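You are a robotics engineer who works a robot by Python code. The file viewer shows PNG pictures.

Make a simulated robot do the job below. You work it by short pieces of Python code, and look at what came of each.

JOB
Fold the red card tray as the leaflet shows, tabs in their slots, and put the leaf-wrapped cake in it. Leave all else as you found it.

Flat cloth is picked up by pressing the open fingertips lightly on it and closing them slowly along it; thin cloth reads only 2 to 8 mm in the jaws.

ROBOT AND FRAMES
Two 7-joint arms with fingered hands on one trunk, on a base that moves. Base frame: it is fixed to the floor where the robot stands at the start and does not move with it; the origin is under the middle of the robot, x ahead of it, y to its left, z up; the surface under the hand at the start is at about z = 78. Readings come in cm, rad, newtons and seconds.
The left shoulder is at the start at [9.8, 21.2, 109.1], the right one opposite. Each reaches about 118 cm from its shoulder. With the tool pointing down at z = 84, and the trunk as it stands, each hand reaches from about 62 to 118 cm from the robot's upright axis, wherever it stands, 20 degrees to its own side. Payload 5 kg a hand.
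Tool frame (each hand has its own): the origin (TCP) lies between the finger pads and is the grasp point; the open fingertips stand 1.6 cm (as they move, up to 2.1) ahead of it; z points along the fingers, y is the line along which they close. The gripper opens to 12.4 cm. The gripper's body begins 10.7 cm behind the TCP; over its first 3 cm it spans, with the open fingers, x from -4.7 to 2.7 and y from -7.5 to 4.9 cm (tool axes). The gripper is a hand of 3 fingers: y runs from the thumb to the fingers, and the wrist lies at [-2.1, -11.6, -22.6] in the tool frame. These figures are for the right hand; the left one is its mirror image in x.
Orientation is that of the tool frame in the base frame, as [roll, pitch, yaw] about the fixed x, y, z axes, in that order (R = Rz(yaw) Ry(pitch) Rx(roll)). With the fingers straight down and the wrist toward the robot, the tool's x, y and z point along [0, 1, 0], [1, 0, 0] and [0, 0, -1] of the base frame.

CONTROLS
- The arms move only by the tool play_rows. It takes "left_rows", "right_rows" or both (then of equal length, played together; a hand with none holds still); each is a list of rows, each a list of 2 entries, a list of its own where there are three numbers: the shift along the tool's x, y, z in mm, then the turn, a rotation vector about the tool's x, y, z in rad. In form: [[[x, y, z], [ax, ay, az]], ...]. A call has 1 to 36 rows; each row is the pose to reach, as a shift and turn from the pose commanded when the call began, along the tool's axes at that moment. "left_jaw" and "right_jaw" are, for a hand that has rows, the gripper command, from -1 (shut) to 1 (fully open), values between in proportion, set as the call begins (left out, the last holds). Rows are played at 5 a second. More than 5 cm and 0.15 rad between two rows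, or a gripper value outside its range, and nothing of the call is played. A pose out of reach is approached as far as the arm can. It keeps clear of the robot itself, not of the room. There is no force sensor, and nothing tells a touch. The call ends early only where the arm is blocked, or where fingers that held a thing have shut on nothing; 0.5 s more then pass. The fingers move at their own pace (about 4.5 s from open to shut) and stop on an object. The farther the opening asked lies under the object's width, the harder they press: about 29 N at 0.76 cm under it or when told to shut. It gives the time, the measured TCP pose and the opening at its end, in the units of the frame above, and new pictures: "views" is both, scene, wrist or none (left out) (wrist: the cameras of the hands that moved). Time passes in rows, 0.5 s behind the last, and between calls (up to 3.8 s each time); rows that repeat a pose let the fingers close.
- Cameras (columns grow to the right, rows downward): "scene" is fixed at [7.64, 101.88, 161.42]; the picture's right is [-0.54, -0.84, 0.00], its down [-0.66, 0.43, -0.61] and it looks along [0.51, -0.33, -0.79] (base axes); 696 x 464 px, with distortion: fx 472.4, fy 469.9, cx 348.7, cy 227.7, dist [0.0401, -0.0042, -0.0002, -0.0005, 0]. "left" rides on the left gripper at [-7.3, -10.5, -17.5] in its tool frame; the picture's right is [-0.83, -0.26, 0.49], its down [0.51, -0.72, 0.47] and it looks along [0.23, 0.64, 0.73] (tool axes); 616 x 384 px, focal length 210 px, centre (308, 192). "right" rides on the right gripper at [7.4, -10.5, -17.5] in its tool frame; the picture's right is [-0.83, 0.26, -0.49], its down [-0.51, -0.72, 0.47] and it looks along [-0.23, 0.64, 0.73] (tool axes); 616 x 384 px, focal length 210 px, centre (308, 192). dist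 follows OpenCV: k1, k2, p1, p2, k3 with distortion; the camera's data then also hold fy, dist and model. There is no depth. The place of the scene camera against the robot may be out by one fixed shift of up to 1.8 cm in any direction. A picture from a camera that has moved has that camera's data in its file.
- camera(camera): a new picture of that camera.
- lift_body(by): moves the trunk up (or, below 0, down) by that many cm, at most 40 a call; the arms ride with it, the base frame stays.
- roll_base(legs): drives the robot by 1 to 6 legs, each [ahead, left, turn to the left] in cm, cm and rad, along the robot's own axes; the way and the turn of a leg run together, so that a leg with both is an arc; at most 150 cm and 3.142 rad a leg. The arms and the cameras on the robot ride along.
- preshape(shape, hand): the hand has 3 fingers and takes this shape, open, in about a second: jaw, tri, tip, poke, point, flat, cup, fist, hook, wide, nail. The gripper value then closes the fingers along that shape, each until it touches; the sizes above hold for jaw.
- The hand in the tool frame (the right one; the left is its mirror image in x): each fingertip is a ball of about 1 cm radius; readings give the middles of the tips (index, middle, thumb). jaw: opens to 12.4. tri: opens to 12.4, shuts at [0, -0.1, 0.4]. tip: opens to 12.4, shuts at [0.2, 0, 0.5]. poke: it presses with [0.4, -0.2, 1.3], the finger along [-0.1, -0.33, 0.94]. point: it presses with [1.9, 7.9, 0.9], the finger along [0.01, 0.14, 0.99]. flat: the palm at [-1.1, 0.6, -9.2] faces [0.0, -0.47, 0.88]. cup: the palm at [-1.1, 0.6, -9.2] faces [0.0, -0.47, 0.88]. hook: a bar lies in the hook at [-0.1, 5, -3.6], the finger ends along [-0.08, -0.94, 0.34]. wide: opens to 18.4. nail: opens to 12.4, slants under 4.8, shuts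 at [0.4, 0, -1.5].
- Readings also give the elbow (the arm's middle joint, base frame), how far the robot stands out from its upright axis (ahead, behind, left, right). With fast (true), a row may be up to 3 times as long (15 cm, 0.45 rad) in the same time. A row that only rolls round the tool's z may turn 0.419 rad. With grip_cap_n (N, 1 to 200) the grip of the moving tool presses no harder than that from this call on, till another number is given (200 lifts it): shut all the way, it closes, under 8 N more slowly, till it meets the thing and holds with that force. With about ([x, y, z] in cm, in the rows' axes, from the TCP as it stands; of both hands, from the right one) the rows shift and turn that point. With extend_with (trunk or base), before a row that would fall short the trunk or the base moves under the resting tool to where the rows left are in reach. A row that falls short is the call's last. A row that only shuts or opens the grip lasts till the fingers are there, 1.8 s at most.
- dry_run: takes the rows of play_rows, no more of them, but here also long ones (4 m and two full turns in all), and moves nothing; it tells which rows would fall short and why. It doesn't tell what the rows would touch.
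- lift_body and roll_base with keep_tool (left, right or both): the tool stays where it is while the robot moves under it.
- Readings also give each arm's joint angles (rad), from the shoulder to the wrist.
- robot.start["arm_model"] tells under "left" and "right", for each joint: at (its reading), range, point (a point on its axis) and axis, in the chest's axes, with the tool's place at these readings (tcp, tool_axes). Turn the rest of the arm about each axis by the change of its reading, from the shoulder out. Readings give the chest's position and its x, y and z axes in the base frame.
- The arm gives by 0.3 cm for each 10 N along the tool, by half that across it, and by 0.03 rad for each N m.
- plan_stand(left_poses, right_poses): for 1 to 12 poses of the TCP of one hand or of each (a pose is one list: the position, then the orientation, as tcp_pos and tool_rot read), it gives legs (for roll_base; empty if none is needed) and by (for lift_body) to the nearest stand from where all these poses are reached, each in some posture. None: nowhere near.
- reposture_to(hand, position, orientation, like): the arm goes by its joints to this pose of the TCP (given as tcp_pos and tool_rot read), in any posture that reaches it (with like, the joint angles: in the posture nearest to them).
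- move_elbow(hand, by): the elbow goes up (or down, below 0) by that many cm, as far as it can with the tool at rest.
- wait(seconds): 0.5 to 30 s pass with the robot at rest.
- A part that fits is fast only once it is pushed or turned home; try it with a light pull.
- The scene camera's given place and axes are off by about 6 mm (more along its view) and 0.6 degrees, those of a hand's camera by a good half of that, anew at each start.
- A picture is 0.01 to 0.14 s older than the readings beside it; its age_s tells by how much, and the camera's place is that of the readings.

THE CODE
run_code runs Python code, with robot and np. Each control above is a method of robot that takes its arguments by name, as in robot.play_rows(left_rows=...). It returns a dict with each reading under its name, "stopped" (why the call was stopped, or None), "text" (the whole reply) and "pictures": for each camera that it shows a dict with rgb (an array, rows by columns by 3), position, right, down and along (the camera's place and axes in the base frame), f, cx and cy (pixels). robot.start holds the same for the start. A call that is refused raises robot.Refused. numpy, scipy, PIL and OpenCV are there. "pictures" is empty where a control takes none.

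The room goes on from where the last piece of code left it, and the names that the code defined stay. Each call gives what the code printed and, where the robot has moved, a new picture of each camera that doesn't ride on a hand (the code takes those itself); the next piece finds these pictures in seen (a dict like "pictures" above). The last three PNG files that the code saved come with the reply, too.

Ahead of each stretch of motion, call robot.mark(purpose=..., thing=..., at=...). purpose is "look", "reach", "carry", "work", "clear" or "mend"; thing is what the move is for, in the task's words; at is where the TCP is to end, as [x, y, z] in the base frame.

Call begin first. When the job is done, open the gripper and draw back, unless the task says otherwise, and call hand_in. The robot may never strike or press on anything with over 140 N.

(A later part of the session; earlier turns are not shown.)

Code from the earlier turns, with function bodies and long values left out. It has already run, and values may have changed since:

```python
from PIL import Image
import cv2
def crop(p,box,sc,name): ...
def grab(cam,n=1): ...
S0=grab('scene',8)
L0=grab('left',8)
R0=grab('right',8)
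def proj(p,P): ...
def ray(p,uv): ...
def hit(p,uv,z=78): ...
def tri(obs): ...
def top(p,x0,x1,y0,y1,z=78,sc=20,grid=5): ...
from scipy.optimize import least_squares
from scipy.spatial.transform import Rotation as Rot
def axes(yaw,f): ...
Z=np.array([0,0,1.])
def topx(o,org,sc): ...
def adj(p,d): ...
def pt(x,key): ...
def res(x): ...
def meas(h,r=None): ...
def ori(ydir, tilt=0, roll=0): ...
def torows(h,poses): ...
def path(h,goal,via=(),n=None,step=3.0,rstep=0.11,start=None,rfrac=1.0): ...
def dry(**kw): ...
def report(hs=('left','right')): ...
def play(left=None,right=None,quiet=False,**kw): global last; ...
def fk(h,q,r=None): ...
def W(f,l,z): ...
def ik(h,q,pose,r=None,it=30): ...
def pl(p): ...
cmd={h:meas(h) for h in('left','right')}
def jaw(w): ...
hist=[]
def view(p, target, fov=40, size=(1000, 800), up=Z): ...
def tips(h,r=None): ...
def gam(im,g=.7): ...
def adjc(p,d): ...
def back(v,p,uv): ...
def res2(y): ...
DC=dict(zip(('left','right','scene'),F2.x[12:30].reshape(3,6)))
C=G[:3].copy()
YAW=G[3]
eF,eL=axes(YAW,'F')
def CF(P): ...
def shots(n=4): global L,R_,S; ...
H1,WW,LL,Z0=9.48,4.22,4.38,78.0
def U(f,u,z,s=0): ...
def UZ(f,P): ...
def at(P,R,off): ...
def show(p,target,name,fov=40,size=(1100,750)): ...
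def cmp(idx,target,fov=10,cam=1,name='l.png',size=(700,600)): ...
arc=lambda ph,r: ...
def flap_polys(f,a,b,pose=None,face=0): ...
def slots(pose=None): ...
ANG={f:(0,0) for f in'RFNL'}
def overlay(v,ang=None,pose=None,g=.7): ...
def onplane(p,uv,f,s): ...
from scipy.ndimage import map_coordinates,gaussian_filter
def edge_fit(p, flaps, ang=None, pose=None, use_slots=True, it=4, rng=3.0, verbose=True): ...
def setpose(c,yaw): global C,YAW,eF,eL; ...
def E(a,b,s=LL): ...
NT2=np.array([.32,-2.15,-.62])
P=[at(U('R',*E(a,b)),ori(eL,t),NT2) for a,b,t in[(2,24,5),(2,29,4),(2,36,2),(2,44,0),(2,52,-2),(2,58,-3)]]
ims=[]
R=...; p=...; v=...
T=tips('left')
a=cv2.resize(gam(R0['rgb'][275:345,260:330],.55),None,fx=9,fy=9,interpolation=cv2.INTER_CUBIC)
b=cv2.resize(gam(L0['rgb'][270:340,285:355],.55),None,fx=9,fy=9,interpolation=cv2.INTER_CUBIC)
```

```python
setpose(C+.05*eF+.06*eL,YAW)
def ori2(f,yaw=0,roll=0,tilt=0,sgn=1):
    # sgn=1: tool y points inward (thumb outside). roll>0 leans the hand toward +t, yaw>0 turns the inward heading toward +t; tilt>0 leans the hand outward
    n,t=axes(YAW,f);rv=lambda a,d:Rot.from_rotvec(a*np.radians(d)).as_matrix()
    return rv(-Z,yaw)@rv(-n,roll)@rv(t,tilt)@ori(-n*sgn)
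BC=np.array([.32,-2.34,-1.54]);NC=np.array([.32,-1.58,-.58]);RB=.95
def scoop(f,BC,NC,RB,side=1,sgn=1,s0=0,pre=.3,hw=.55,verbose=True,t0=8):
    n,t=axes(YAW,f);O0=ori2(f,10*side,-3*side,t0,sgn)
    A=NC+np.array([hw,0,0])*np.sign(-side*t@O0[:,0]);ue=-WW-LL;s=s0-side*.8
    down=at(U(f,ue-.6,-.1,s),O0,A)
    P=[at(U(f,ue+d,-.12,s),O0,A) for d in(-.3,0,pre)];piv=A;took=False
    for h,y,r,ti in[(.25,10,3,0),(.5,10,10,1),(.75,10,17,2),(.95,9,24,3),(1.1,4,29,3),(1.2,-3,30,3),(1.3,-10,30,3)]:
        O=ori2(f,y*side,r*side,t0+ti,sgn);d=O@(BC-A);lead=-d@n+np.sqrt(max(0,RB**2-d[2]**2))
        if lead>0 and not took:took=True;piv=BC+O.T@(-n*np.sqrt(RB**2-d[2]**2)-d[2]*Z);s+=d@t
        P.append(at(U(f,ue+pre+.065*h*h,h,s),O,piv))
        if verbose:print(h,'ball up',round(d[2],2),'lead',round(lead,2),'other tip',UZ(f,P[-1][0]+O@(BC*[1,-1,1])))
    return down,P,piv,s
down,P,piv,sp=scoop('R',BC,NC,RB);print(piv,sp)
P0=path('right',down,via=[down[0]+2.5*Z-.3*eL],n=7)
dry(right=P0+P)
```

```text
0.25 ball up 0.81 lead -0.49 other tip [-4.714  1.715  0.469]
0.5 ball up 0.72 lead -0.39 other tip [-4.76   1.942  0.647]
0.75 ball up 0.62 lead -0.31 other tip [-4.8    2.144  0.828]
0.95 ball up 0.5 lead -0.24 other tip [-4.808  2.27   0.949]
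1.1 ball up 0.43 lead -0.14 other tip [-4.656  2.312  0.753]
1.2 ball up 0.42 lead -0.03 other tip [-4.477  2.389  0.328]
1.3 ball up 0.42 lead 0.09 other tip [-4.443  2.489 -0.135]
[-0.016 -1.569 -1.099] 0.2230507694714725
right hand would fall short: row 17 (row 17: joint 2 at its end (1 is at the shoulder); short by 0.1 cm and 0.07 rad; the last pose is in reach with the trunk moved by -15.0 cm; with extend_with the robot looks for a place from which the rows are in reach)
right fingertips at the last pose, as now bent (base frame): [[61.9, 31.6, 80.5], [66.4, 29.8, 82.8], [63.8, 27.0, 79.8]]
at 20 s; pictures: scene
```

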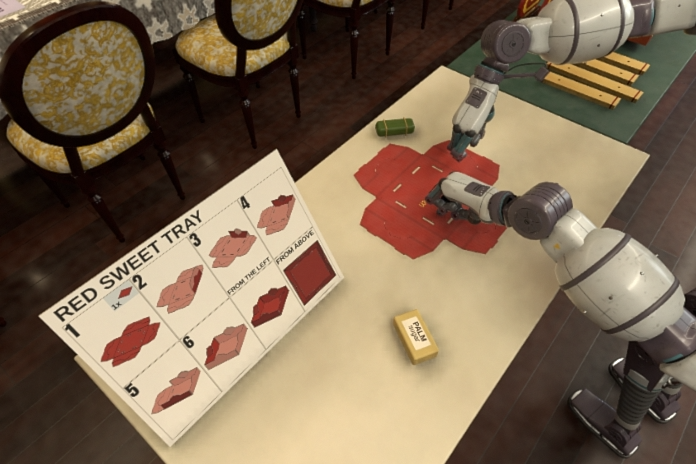

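```python
def scoop(f,BC,NC,RB,side=1,sgn=1,s0=0,pre=.3,hw=.55,verbose=True,t0=7):
    n,t=axes(YAW,f);O0=ori2(f,6*side,-3*side,t0,sgn)
    A=NC+np.array([hw,0,0])*np.sign(-side*t@O0[:,0]);ue=-WW-LL;s=s0-side*.8
    down=at(U(f,ue-.6,-.1,s),O0,A)
    P=[at(U(f,ue+d,-.14,s),O0,A) for d in(-.3,0,pre)];piv=A;took=False
    for h,y,r,ti in[(.25,6,3,0),(.5,6,10,0),(.75,6,17,0),(.95,6,24,1),(1.1,2,30,1),(1.2,-5,31,1),(1.3,-12,31,1),(1.4,-18,31,1)]:
        O=ori2(f,y*side,r*side,t0+ti,sgn);d=O@(BC-A);lead=-d@n+np.sqrt(max(0,RB**2-d[2]**2))
        if lead>0 and not took:took=True;piv=BC+O.T@(-n*np.sqrt(RB**2-d[2]**2)-d[2]*Z);s+=d@t
        P.append(at(U(f,ue+pre+.065*h*h,h,s),O,piv))
        if verbose:print(h,'ball up',round(d[2],2),'lead',round(lead,2),'other tip',UZ(f,P[-1][0]+O@(BC*[1,-1,1])))
    return down,P,piv,s
down,P,piv,sp=scoop('R',BC,NC,RB,side=-1);print(piv,sp)
P0=path('right',down,via=[down[0]+2.5*Z-.3*eL],n=7)
r=dry(right=P0+P)
if 'every row' in r['text']:
    robot.mark(purpose='mend',thing='right flap of the red card tray',at=P[-1][0].tolist())
    play(right=P0+P,left=[(cmd['left'][0]-.25*Z,cmd['left'][1])])
    shots(6);print(UZ('R',tips('right')));edge_fit(S,'FNL')
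    v=show(L,U('R',-6,1,-1),'l.png',36);v2=show(R_,U('R',-8,1,-1),'r.png',35)
```

```text
0.25 ball up 0.83 lead -0.47 other tip [-4.608  1.65  -0.215]
0.5 ball up 0.75 lead -0.36 other tip [-4.613  1.813 -0.38 ]
0.75 ball up 0.66 lead -0.27 other tip [-4.609  1.957 -0.534]
0.95 ball up 0.55 lead -0.19 other tip [-4.63   2.093 -0.697]
1.1 ball up 0.46 lead -0.08 other tip [-4.518  2.121 -0.554]
1.2 ball up 0.44 lead 0.04 other tip [-4.402  2.199 -0.111]
1.3 ball up 0.44 lead 0.16 other tip [-4.422  2.299  0.352]
1.4 ball up 0.44 lead 0.28 other tip [-4.481  2.399  0.743]
[ 0.61  -1.557 -1.086] -0.18037879862128015
every row is in reach
right fingertips at the last pose, as now bent (base frame): [[62.8, 31.8, 80.3], [62.3, 28.4, 84.4], [63.0, 26.9, 80.0]]
left tcp [51.59 47.61 79.23] err [ 0.017 -0.041  0.38 ] rot [ 0.001 -0.008  0.001] w 0.0 tips [[-0.38, 0.35, 0.42], [1.34, -0.39, -5.64], [-0.8, -0.38, -5.0]] elbow [-9.52, 36.72, 88.19]
right tcp [64.04 29.39 79.04] err [ 0.069 -0.209  0.062] rot [-0.002  0.002  0.001] w 3.15 tips [[0.43, 2.55, -1.51], [-1.33, -0.34, -5.65], [0.18, -2.58, -1.66]] elbow [38.12, -26.23, 97.18]
[[-4.47   2.403  0.726]
 [-7.615  6.486 -0.7  ]
 [-9.479  2.055 -0.365]]
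n 120 rms 0.19 shift F,L [0.105 0.111] dyaw 0.0029
at 24 s; pictures: scene, l.png, r.png
```

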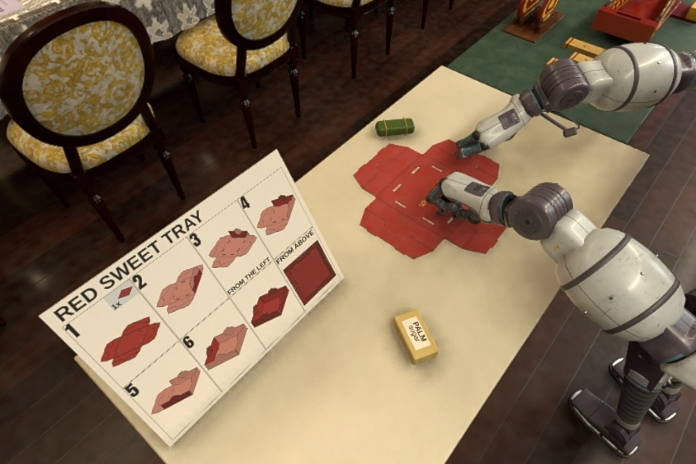

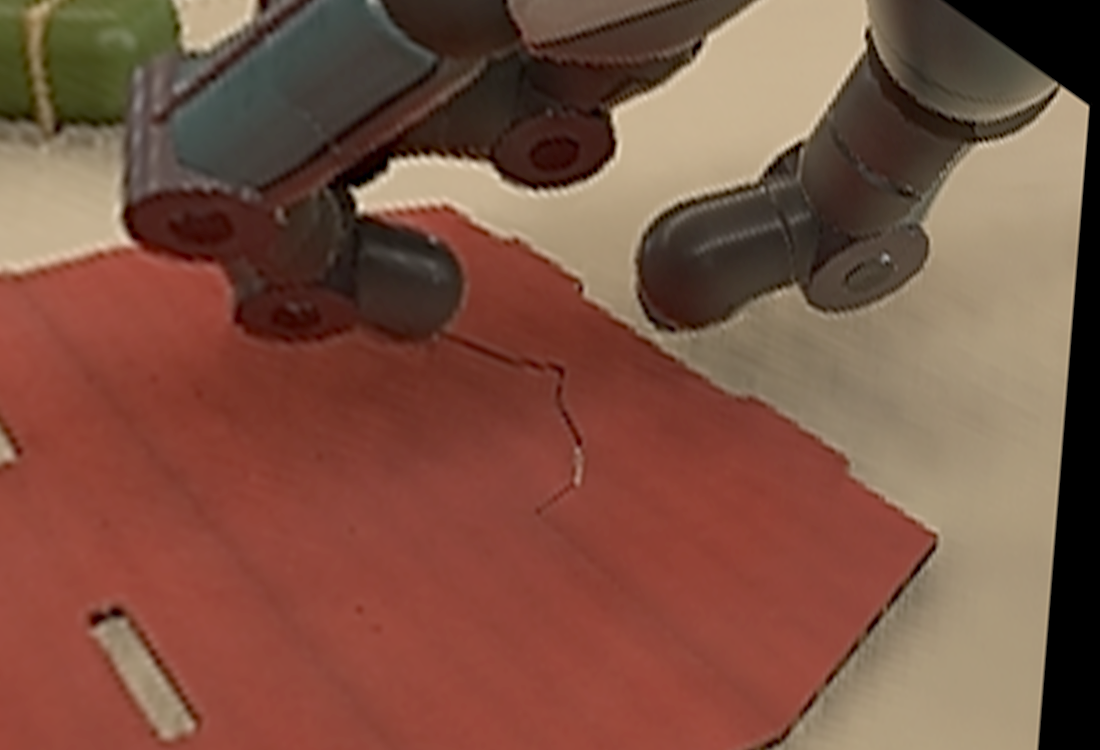

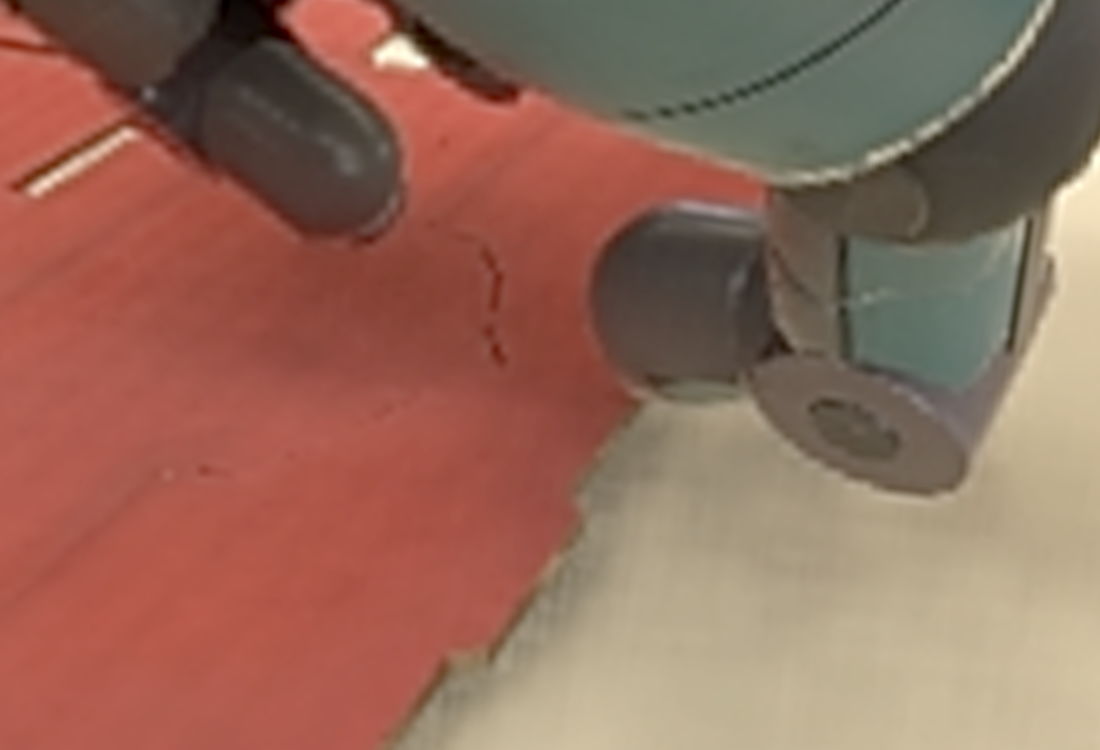

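```python
print('tip',onplane(v,(937,541),'R',-7.24),'crease2',onplane(v,(783,730),'R',-9.21))
edge_fit(L,'FNL',rng=6)
p,R=meas('right');print('ball',UZ('R',p+R@BC),'nail',[UZ('R',p+R@(NC+[x,0,0])) for x in(-.55,0,.55)])
ims=[]
for cam in(L,R_):
    vv=view(cam,p+R@NC,10,(700,700));im=gam(vv['rgb'],.45)
    for q in[BC]+[NC+[x,0,0] for x in(-.55,0,.55)]:cv2.drawMarker(im,tuple(int(x) for x in proj(vv,p+R@q)),(0,255,0),0,8)
    ims.append(im)
Image.fromarray(np.hstack(ims)).save('l.png')
```

```text
tip [-8.547  0.489] crease2 [-4.23   0.412]
n 78 rms 0.39 shift F,L [ 0.094 -0.151] dyaw 0.0041
ball [-9.214  1.909 -0.36 ] nail [array([-8.65 ,  1.465,  0.775]), array([-8.505,  1.183,  0.325]), array([-8.36 ,  0.901, -0.124])]
at 24 s; pictures: l.png
```

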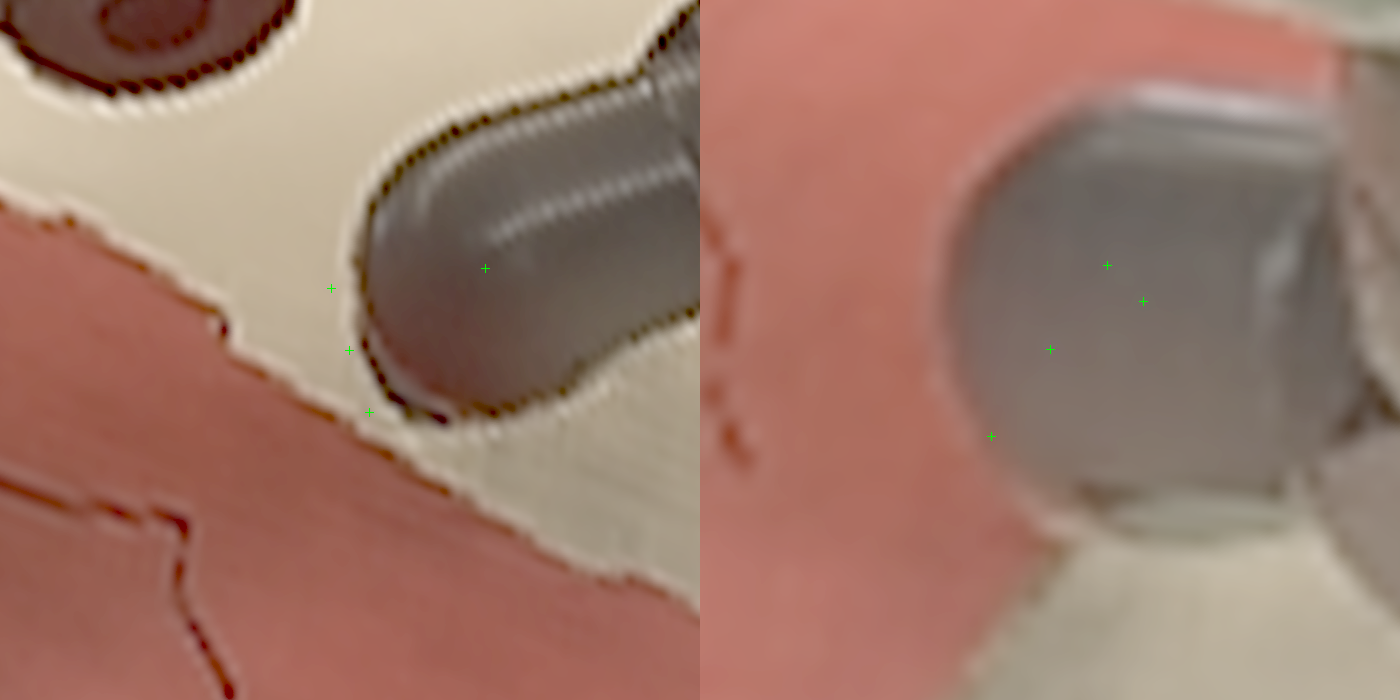

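```python
setpose(C+.08*eF+.08*eL,YAW+.004)
def scoop(f,BC,NC,RB,side=1,sgn=1,s0=0,pre=.5,feed=.03,hw=.55,t0=7):
    n,t=axes(YAW,f);O0=ori2(f,6*side,-2*side,t0,sgn)
    A=NC+np.array([hw,0,0])*np.sign(-side*t@O0[:,0]);ue=-WW-LL;s=s0-side*.8
    down=at(U(f,ue-.5,-.15,s),O0,A)
    P1=[at(U(f,ue+d,-.2,s),O0,A) for d in(-.15,.2,pre)];piv=A;took=False;P=[]
    for i,(h,y,r,ti) in enumerate([(.2,6,4,0),(.45,6,12,0),(.7,6,20,1),(.9,5,28,2),(1.05,-2,31,2),(1.15,-10,30,2),(1.25,-16,25,2),(1.35,-17,17,2),(1.45,-14,10,1),(1.55,-9,4,0)]):
        O=ori2(f,y*side,r*side,t0+ti,sgn);d=O@(BC-A);lead=-d@n+np.sqrt(max(0,RB**2-d[2]**2))
        if lead>0 and not took:took=True;piv=BC+O.T@(-n*np.sqrt(RB**2-d[2]**2)-d[2]*Z);s+=d@t
        P.append(at(U(f,ue+pre+feed*(i+1)+.065*h*h,h,s),O,piv))
    return down,P1,P,piv,s
down,P1,P,piv,sp=scoop('R',BC,NC,RB,side=-1);print(piv,sp)
P0=path('right',down,via=[down[0]+1.2*Z-.3*eL],n=8)
robot.mark(purpose='mend',thing='right flap of the red card tray',at=P1[-1][0].tolist())
play(right=P0+P1)
def zoomtip(h,name='l.png',fov=10,pts=None):
    p,R=meas(h);ims=[];pts=pts or [BC]+[NC+[x,0,0] for x in(-.55,0,.55)]
    for cam in(L,R_):
        vv=view(cam,p+R@pts[-2],fov,(700,600));im=gam(vv['rgb'],.5)
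        for q in pts:cv2.drawMarker(im,tuple(int(x) for x in proj(vv,p+R@q)),(0,255,0),0,6)
        ims.append(im)
    Image.fromarray(np.hstack(ims)).save(name)
shots(4);edge_fit(S,'FNL');edge_fit(L,'FNL',rng=6);zoomtip('right')
p,R=meas('right');print('ball',UZ('R',p+R@BC),'nail',[UZ('R',p+R@(NC+[x,0,0])) for x in(-.55,0,.55)])
```

```text
[ 0.668 -1.571 -1.104] -0.23384939595872112
right tcp [63.32 29.6  77.68] err [ 0.178 -0.215  0.255] rot [-0.001 -0.     0.003] w 3.15 tips [[0.43, 2.55, -1.51], [-1.33, -0.34, -5.65], [0.31, -2.66, -1.64]] elbow [44.49, -17.0, 104.78]
n 120 rms 0.19 shift F,L [0.025 0.034] dyaw -0.001
n 80 rms 0.4 shift F,L [-0.002 -0.223] dyaw 0.0004
ball [-9.278  0.935  0.49 ] nail [array([-8.356,  0.056,  0.912]), array([-8.415,  0.075,  0.366]), array([-8.474,  0.094, -0.181])]
at 27 s; pictures: scene, l.png
```

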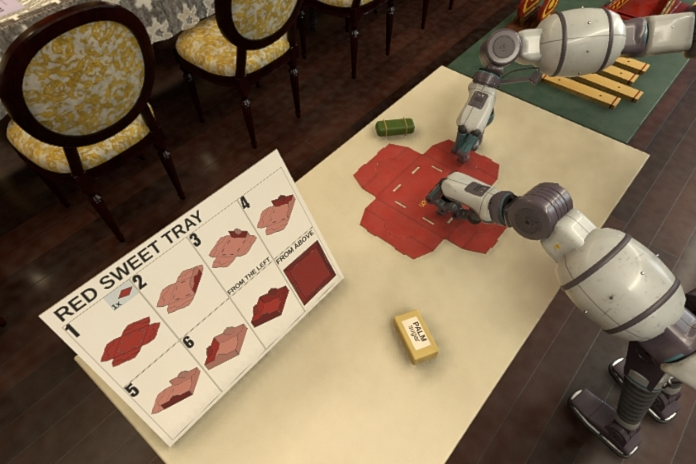

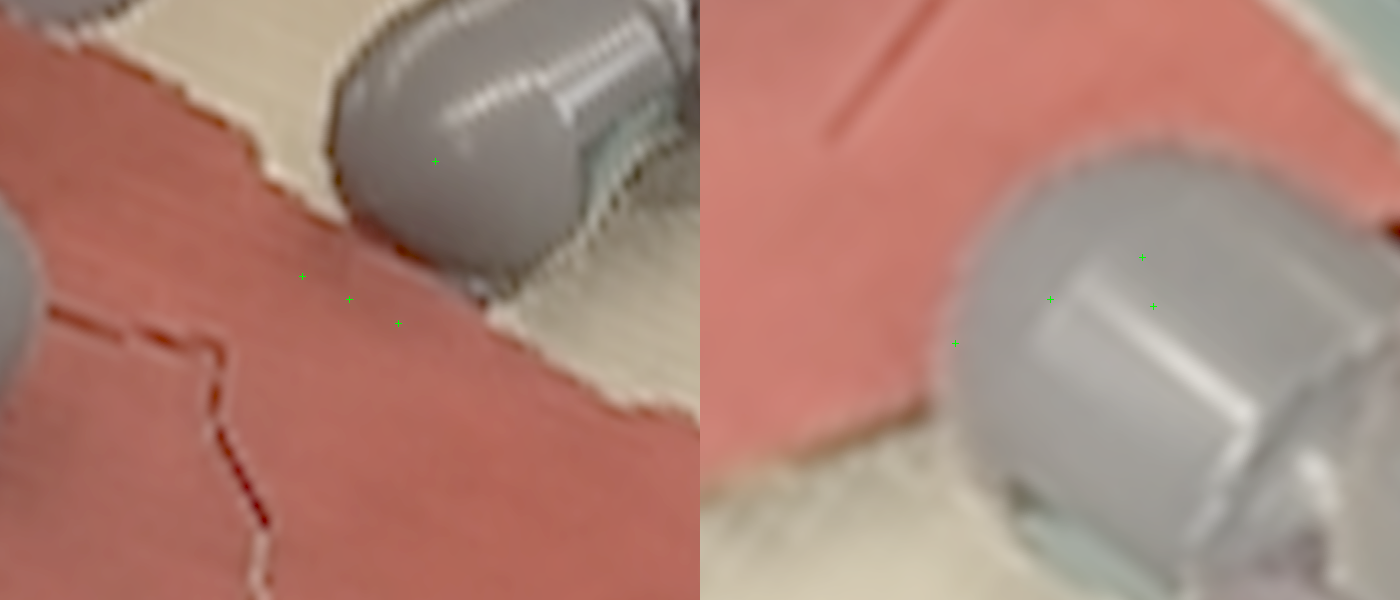

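```python
K=np.array([.32,-1.78,-.66])
P=[at(U('R',*(E(a,b)+[d,0]),.3),ori2('R',y,0,t),K) for a,b,d,y,t in[(1,2,.3,-5,7),(2,6,.3,-4,7),(4,11,.3,-3,7),(6,18,.25,-2,6),(8,26,.2,0,5)]]
print(P[0][0]-cmd['right'][0])
robot.mark(purpose='work',thing='right flap of the red card tray',at=P[-1][0].tolist())
play(right=P)
shots(4);edge_fit(S,'FNL');zoomtip('right','r.png')
ANG['R']=(8,26);v=view(L,U('R',-4,2,-3),50,(1200,800));Image.fromarray(overlay(v)).save('l.png')
```

```text
[0.047 0.088 0.47 ]
right tcp [63.47 30.35 80.51] err [ 0.315 -0.218 -0.054] rot [0.    0.003 0.002] w 3.16 tips [[0.43, 2.55, -1.51], [-1.33, -0.34, -5.65], [0.23, -2.68, -1.64]] elbow [45.5, -18.66, 105.38]
n 120 rms 0.19 shift F,L [0.054 0.073] dyaw 0.0023
at 28 s; pictures: scene, r.png, l.png
```

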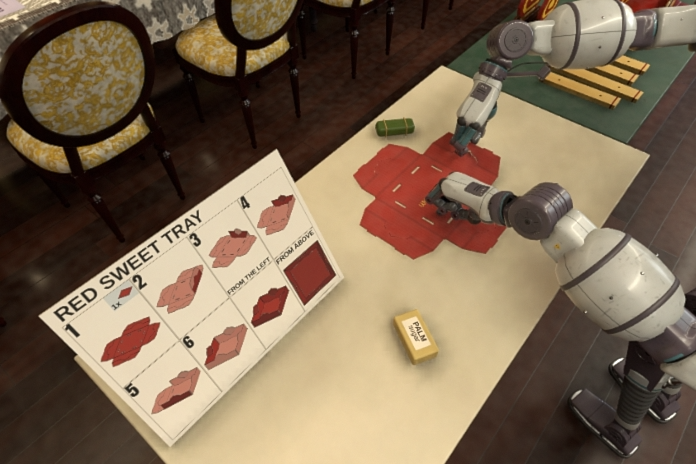

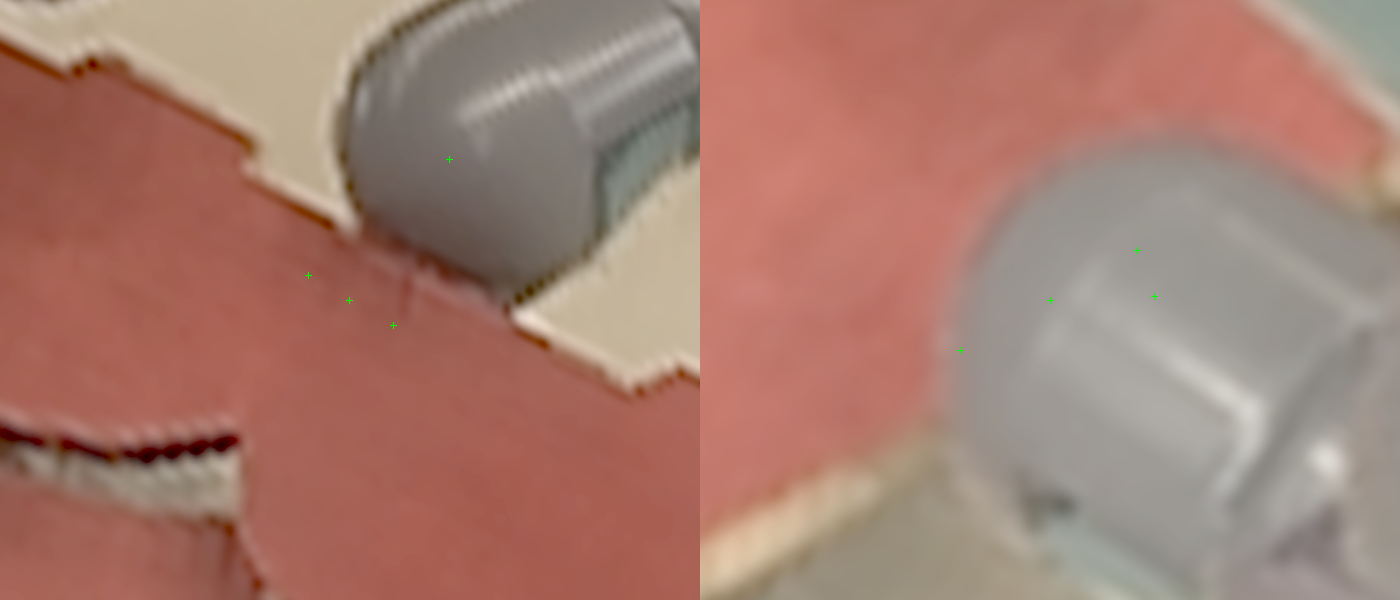

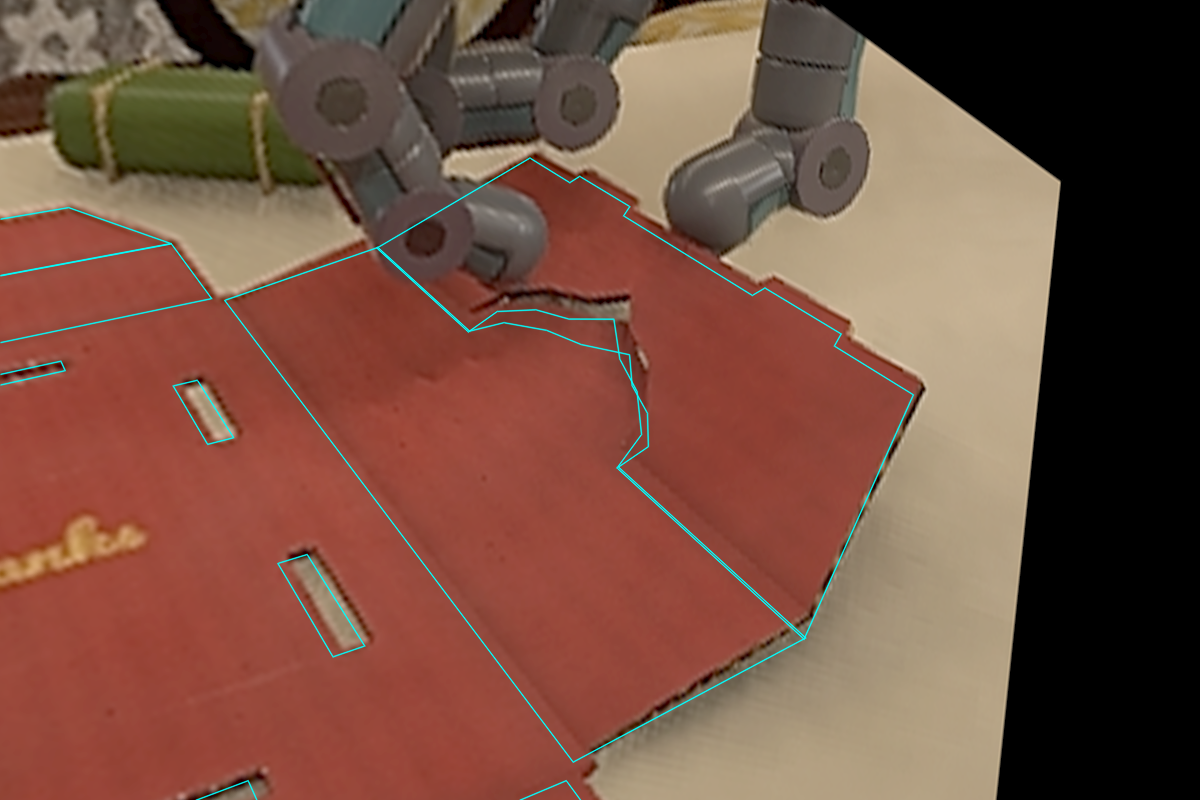

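```python
P=[at(U('R',*(E(a,b)+[.15,0]),.3),ori2('R',0,0,t),K) for a,b,t in[(9,36,4),(11,47,1),(15,57,-3),(21,65,-7),(28,71,-11),(35,75,-14)]]
r=dry(right=P)
robot.mark(purpose='work',thing='right flap of the red card tray',at=P[-1][0].tolist())
play(right=P)
shots(4);edge_fit(S,'FNL')
ANG['R']=(35,75);v=view(L,U('R',-1,3,-3),55,(1200,900));Image.fromarray(overlay(v)).save('l.png');v2=show(R_,U('R',-3,5,-1),'r.png',50)
```

```text
every row is in reach
right fingertips at the last pose, as now bent (base frame): [[60.4, 38.4, 84.3], [62.6, 37.1, 89.1], [62.1, 33.6, 85.7]]
right tcp [61.69 35.89 83.45] err [ 0.164  0.029 -0.045] rot [-0.004 -0.    -0.001] w 3.07 tips [[0.43, 2.55, -1.51], [-1.33, -0.34, -5.65], [0.29, -2.46, -1.71]] elbow [47.54, -9.43, 113.6]
n 120 rms 0.19 shift F,L [0.07  0.064] dyaw 0.0032
at 30 s; pictures: scene, l.png, r.png
```

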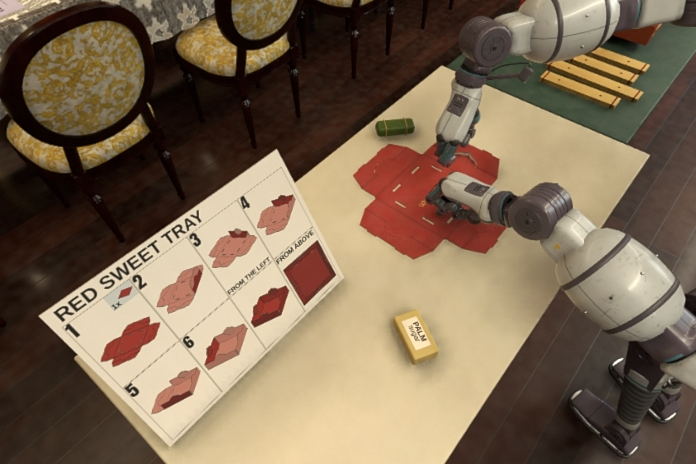

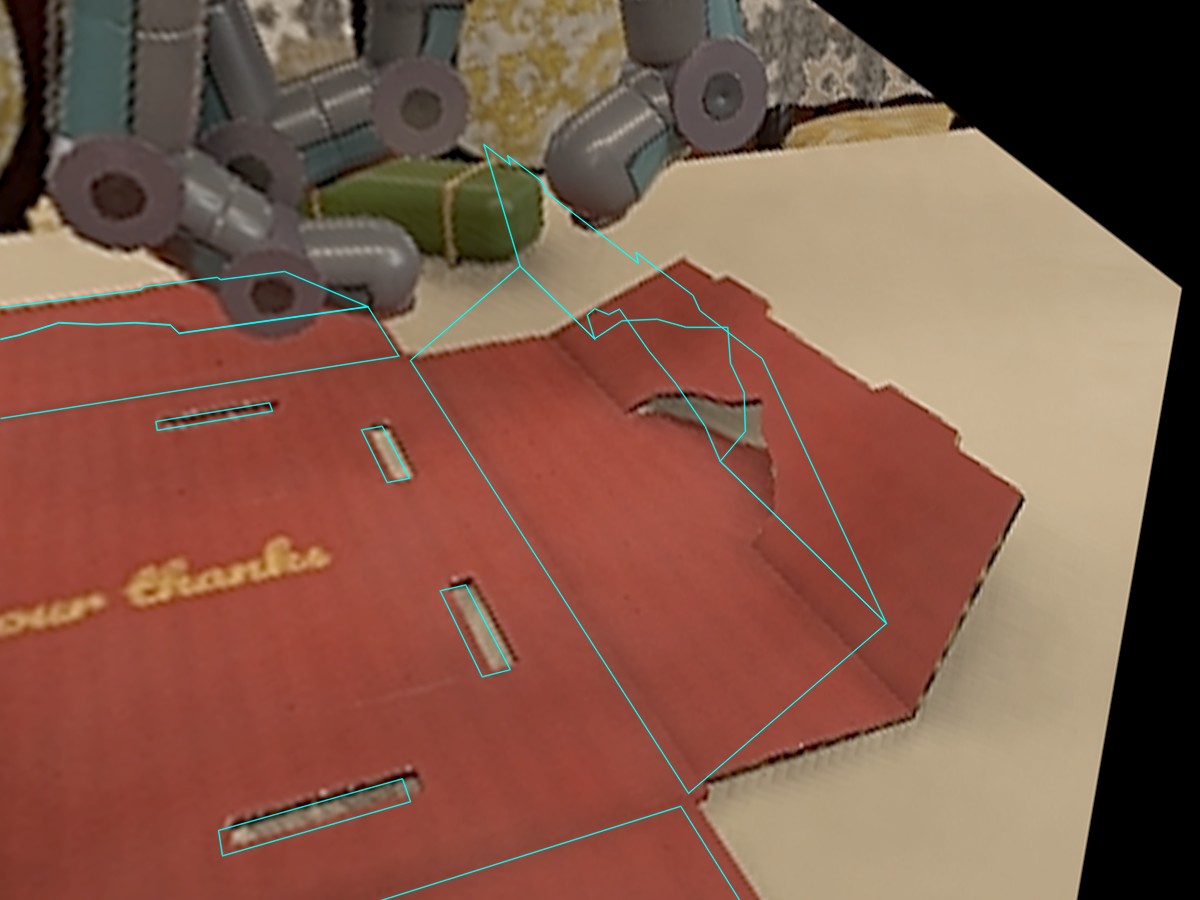

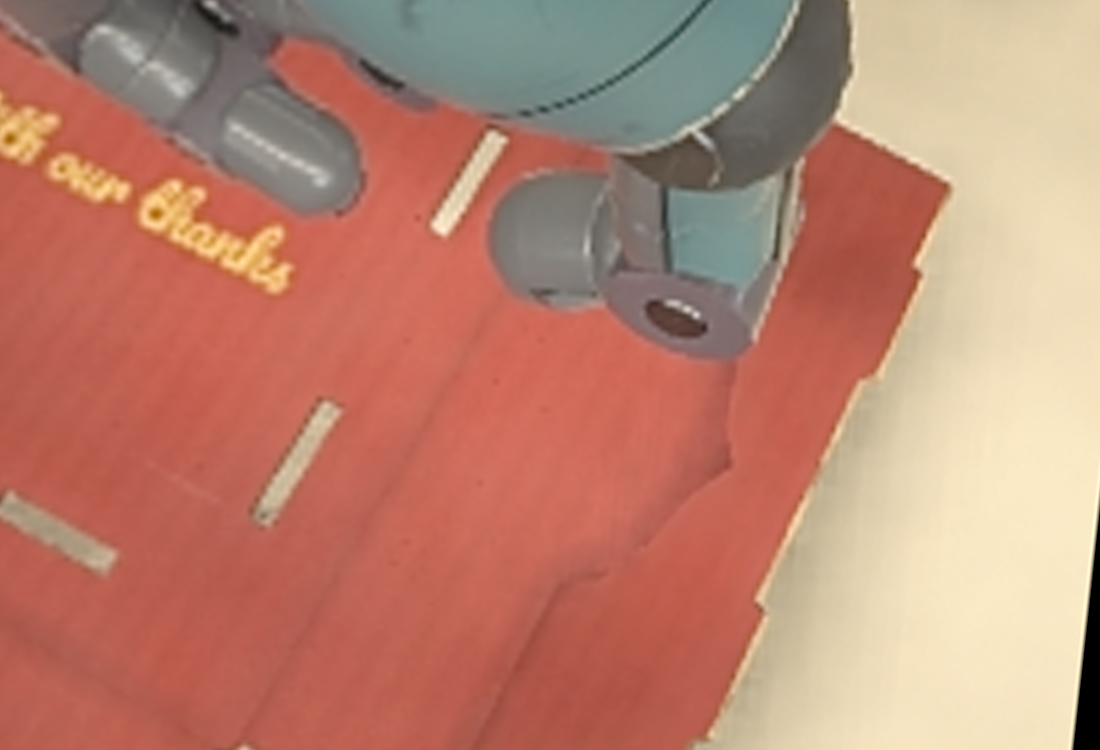

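```python
def angles(v,f,side,uv0,uv1,uv2):
    p0=onplane(v,uv0,f,side*9.21) if uv0 else np.array([0,.03]);p1=onplane(v,uv1,f,side*9.21);p2=onplane(v,uv2,f,side*7.24)
    a=np.degrees(np.arctan2(p1[1]-p0[1],p0[0]-p1[0]));ph=np.degrees(np.arctan2(p2[1]-p1[1],p1[0]-p2[0]));ph=(ph+30)%360-30
    print(p0,p1,p2,'a',round(a),'b',round(ph-a),'len',np.linalg.norm(p1-p0).round(2),np.linalg.norm(p2-p1).round(2));return a,ph-a
angles(v,'R',-1,(700,781),(914,714),(1022,495))
def ballon(a,b,s,d):
    ph=np.radians(a+b);return E(a,b,s)-d*np.array([np.sin(ph),np.cos(ph)])
def support(rel):
    # reach of ball plus nail toward the panel, for the panel at rel degrees against the hand
    return max(RB,1.17*np.cos(np.radians(rel-142)))
def rollpath(f,seq,s,lat,sgn=1,B=None,smin=2.7):
    B=BC if B is None else B;out=[];rel0=None
    for a,b,t in seq:
        rel=a+b+t
        if rel0 is not None:s=max(smin,s-np.radians(rel-rel0)*support((rel+rel0)/2))
        rel0=rel;c=ballon(a,b,s,.075+support(rel));out.append(at(U(f,*c,lat),ori2(f,0,0,t,sgn),B))
    return out,s
app=[at(U('R',u,z,s),ori2('R',0,0,t),BC) for u,z,s,t in[(-3.2,7.5,.8,-12),(-5.5,6.9,2.3,-6),(-8,5.8,3.8,0),(-9.6,4.2,4.8,5),(-9.7,2.7,5,7),(-9.1,1.85,5,7)]]
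seq=[(4,30,7),(8,36,6),(14,43,4),(22,49,1),(31,54,-3),(41,58,-7),(52,60,-11),(63,61,-15)]
P,sc=rollpath('R',seq,4.1,5);print(sc)
seq2=[(63,61,-15),(75,62,-18),(87,62,-20),(99,63,-20),(110,64,-20),(112,78,-20),(108,95,-20),(104,110,-20)]
P2,sc2=rollpath('R',seq2,sc,5);print(sc2)
dry(right=app+P+P2[1:])
for p,R in P+P2:print(UZ('R',p+R@BC),UZ('R',p+R@(BC*[1,-1,1])))
```

```text
[-0.209  0.206] [-4.347  0.229] [-7.774  2.787] a 0 b 36 len 4.14 4.28
2.9725173032116627
2.7
right hand would fall short: row 17, 18, 19, 20, 21 (row 17: joint 2 at its end (1 is at the shoulder); short by 1.7 cm and 0.0 rad; the last pose is in reach with the trunk moved by -20.0 cm; with extend_with the robot looks for a place from which the rows are in reach)
right fingertips at the last pose, as now bent (base frame): [[63.2, 45.3, 79.8], [65.2, 44.6, 84.7], [64.6, 40.9, 81.7]]
[-8.182  1.767  5.   ] [-3.537  2.338  5.   ]
[-7.733  2.624  5.   ] [-3.079  3.114  5.   ]
[-7.007  3.653  5.   ] [-2.338  3.98   5.   ]
[-6.049  4.668  5.   ] [-1.37   4.749  5.   ]
[-4.936  5.521  5.   ] [-0.263  5.276  5.   ]
[-3.688  6.173  5.   ] [0.957 5.603 5.   ]
[-2.385  6.618  5.   ] [2.209 5.725 5.   ]
[-1.129  6.845  5.   ] [3.391 5.634 5.   ]
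[-1.129  6.845  5.   ] [3.391 5.634 5.   ]
[0.164 6.853 5.   ] [4.615 5.407 5.   ]
[1.468 6.676 5.   ] [5.865 5.076 5.   ]
[2.843 6.216 5.   ] [7.241 4.616 5.   ]
[4.001 5.49  5.   ] [8.399 3.89  5.   ]
[4.432 4.565 5.   ] [8.83  2.964 5.   ]
[4.19  3.932 5.   ] [8.588 2.331 5.   ]
[3.832 3.465 5.   ] [8.23  1.864 5.   ]
at 30 s; pictures: scene
```

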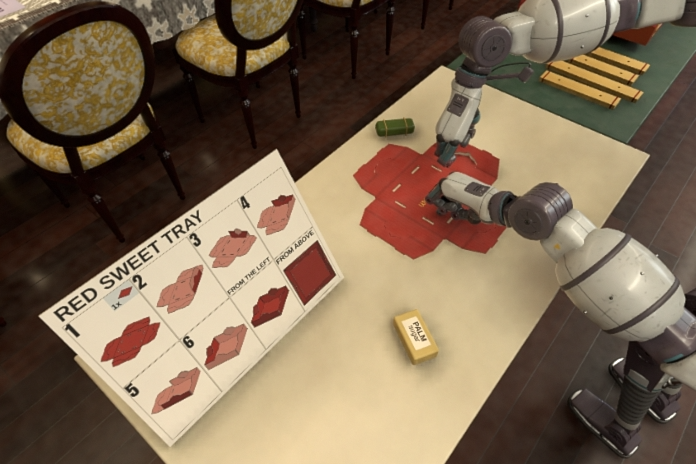

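```python
def rollpath(f,seq,s,lat,sgn=1,B=None,smin=2.8):
    B=BC if B is None else B;out=[];rel0=None
    for a,b,t,ro in seq:
        rel=a+b+t
        if rel0 is not None:s=max(smin,s-np.radians(rel-rel0)*support((rel+rel0)/2))
        rel0=rel;c=ballon(a,b,s,.075+support(rel));out.append(at(U(f,*c,lat),ori2(f,0,ro,t,sgn),B))
    return out,s
app=[at(U('R',u,z,s),ori2('R',0,0,t),BC) for u,z,s,t in[(-3.2,7.5,.8,-12),(-5.5,6.9,2.3,-6),(-8,5.8,3.8,0),(-9.6,4.2,5,5),(-9.7,2.7,5.5,7),(-9.1,1.8,5.5,7)]]
seq=[(1,36,7,0),(7,41,6,-1),(14,46,4,-2),(22,51,1,-4),(31,56,-3,-6),(41,60,-7,-8),(52,62,-11,-10),(63,63,-15,-12)]
P,sc=rollpath('R',seq,4.1,5.5)
seq2=[(63,63,-15,-12),(75,64,-18,-15),(87,64,-20,-18),(99,65,-21,-20),(110,68,-22,-20),(113,80,-22,-20),(110,95,-22,-20)]
P2,sc2=rollpath('R',seq2,sc,5.5)
r=dry(right=app+P+P2[1:])
robot.mark(purpose='work',thing='right flap of the red card tray',at=P[-1][0].tolist())
play(right=app+P)
shots(4);edge_fit(S,'FNL')
ANG['R']=(63,63);v=view(L,U('R',1,3,-3),55,(1200,900));Image.fromarray(overlay(v)).save('l.png');v2=show(R_,U('R',-1,4,-1),'r.png',70)
```

```text
every row is in reach
right fingertips at the last pose, as now bent (base frame): [[64.1, 46.1, 80.0], [64.3, 45.0, 85.2], [64.9, 41.6, 81.9]]
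right tcp [66.74 38.59 82.81] err [ 0.15  0.05 -0.05] rot [ 0.002 -0.002  0.004] w 3.12 tips [[0.43, 2.55, -1.51], [-1.33, -0.34, -5.65], [0.32, -2.54, -1.68]] elbow [48.31, -7.49, 115.78]
n 115 rms 0.2 shift F,L [0.115 0.074] dyaw 0.0076
at 33 s; pictures: scene, l.png, r.png
```

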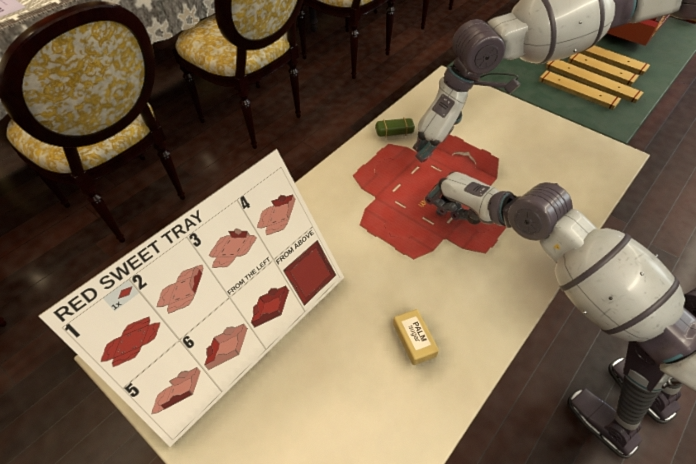

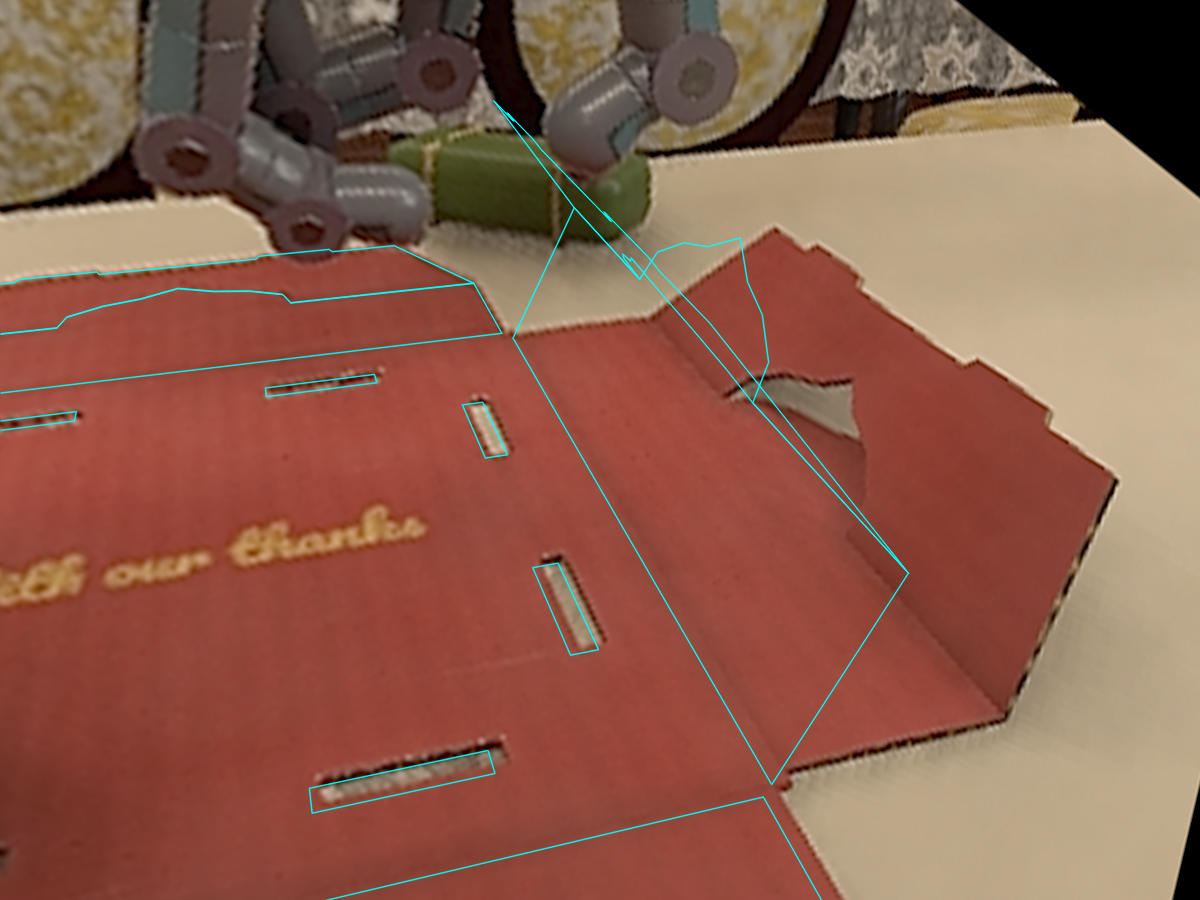

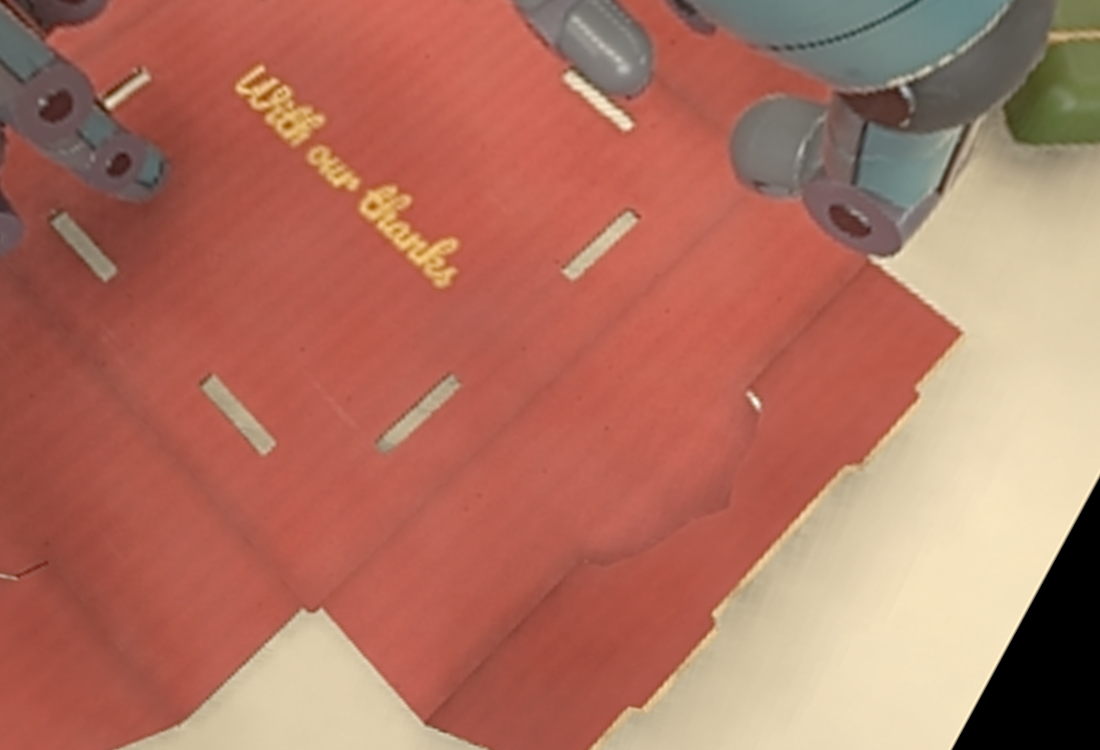

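```python
angles(v,'R',-1,(786,771),(1006,716),(1117,478))
setpose(C+.09*eF+.04*eL,YAW+.008)
BJ=np.array([0,-5.5,.4])
g=at(U('R',-9.0,1.4,-5.5),ori2('R',0,0,20),BJ)
robot.mark(purpose='mend',thing='right flap of the red card tray',at=g[0].tolist())
last=robot.preshape(shape='jaw',hand='right')
PK=np.array([-.42,.2,.5]);hold=cmd['left'][0]+cmd['left'][1]@PK
gl=at(hold+.28*eL,Rot.from_rotvec(-eF*np.radians(18)).as_matrix()@cmd['left'][1],PK)
Pl=[at(hold+.28*eL*t,Rot.from_rotvec(-eF*np.radians(18*t)).as_matrix()@cmd['left'][1],PK) for t in np.linspace(0,1,10)[1:]]
Pr=path('right',g,via=[g[0]+5*Z-.8*eL],n=11)
r=dry(right=Pr,left=Pl+Pl[-1:]*2)
play(right=Pr,left=Pl,right_jaw=jaw(9))
shots(4);edge_fit(S,'FNL');print(UZ('R',tips('right')))
ANG['R']=(0,45);v=view(L,U('R',-3,3,-3),65,(1200,900));Image.fromarray(overlay(v)).save('l.png');v2=show(R_,U('R',-3,2,-3),'r.png',70)
```

```text
[-0.241  0.242] [-4.285  0.337] [-7.257  3.377] a 1 b 44 len 4.05 4.25
every row is in reach
left fingertips at the last pose, as now bent (base frame): [[52.1, 47.6, 78.4], [48.5, 50.0, 83.2], [49.4, 48.0, 83.2]]
right fingertips at the last pose, as now bent (base frame): [[54.1, 36.7, 83.7], [56.5, 37.6, 83.6], [59.1, 24.1, 79.0]]
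left tcp [51.48 47.95 79.25] err [ 0.023 -0.066  0.552] rot [ 0.001 -0.008 -0.002] w 0.0 tips [[-0.43, 0.36, 0.55], [1.34, -0.39, -5.64], [-0.8, -0.38, -5.0]] elbow [-11.54, 39.86, 90.4]
right tcp [57.08 30.51 81.57] err [ 0.117 -0.043 -0.087] rot [-0.    -0.001 -0.001] w 9.12 tips [[0.79, 5.49, 0.49], [-1.44, 5.56, 0.58], [0.01, -5.54, 0.35]] elbow [43.68, -25.28, 103.46]
n 121 rms 0.18 shift F,L [0.053 0.013] dyaw 0.001
[[ 1.283  4.984 -6.188]
 [ 1.377  4.925 -3.958]
 [-9.133  1.349 -5.414]]
at 37 s; pictures: scene, l.png, r.png
```

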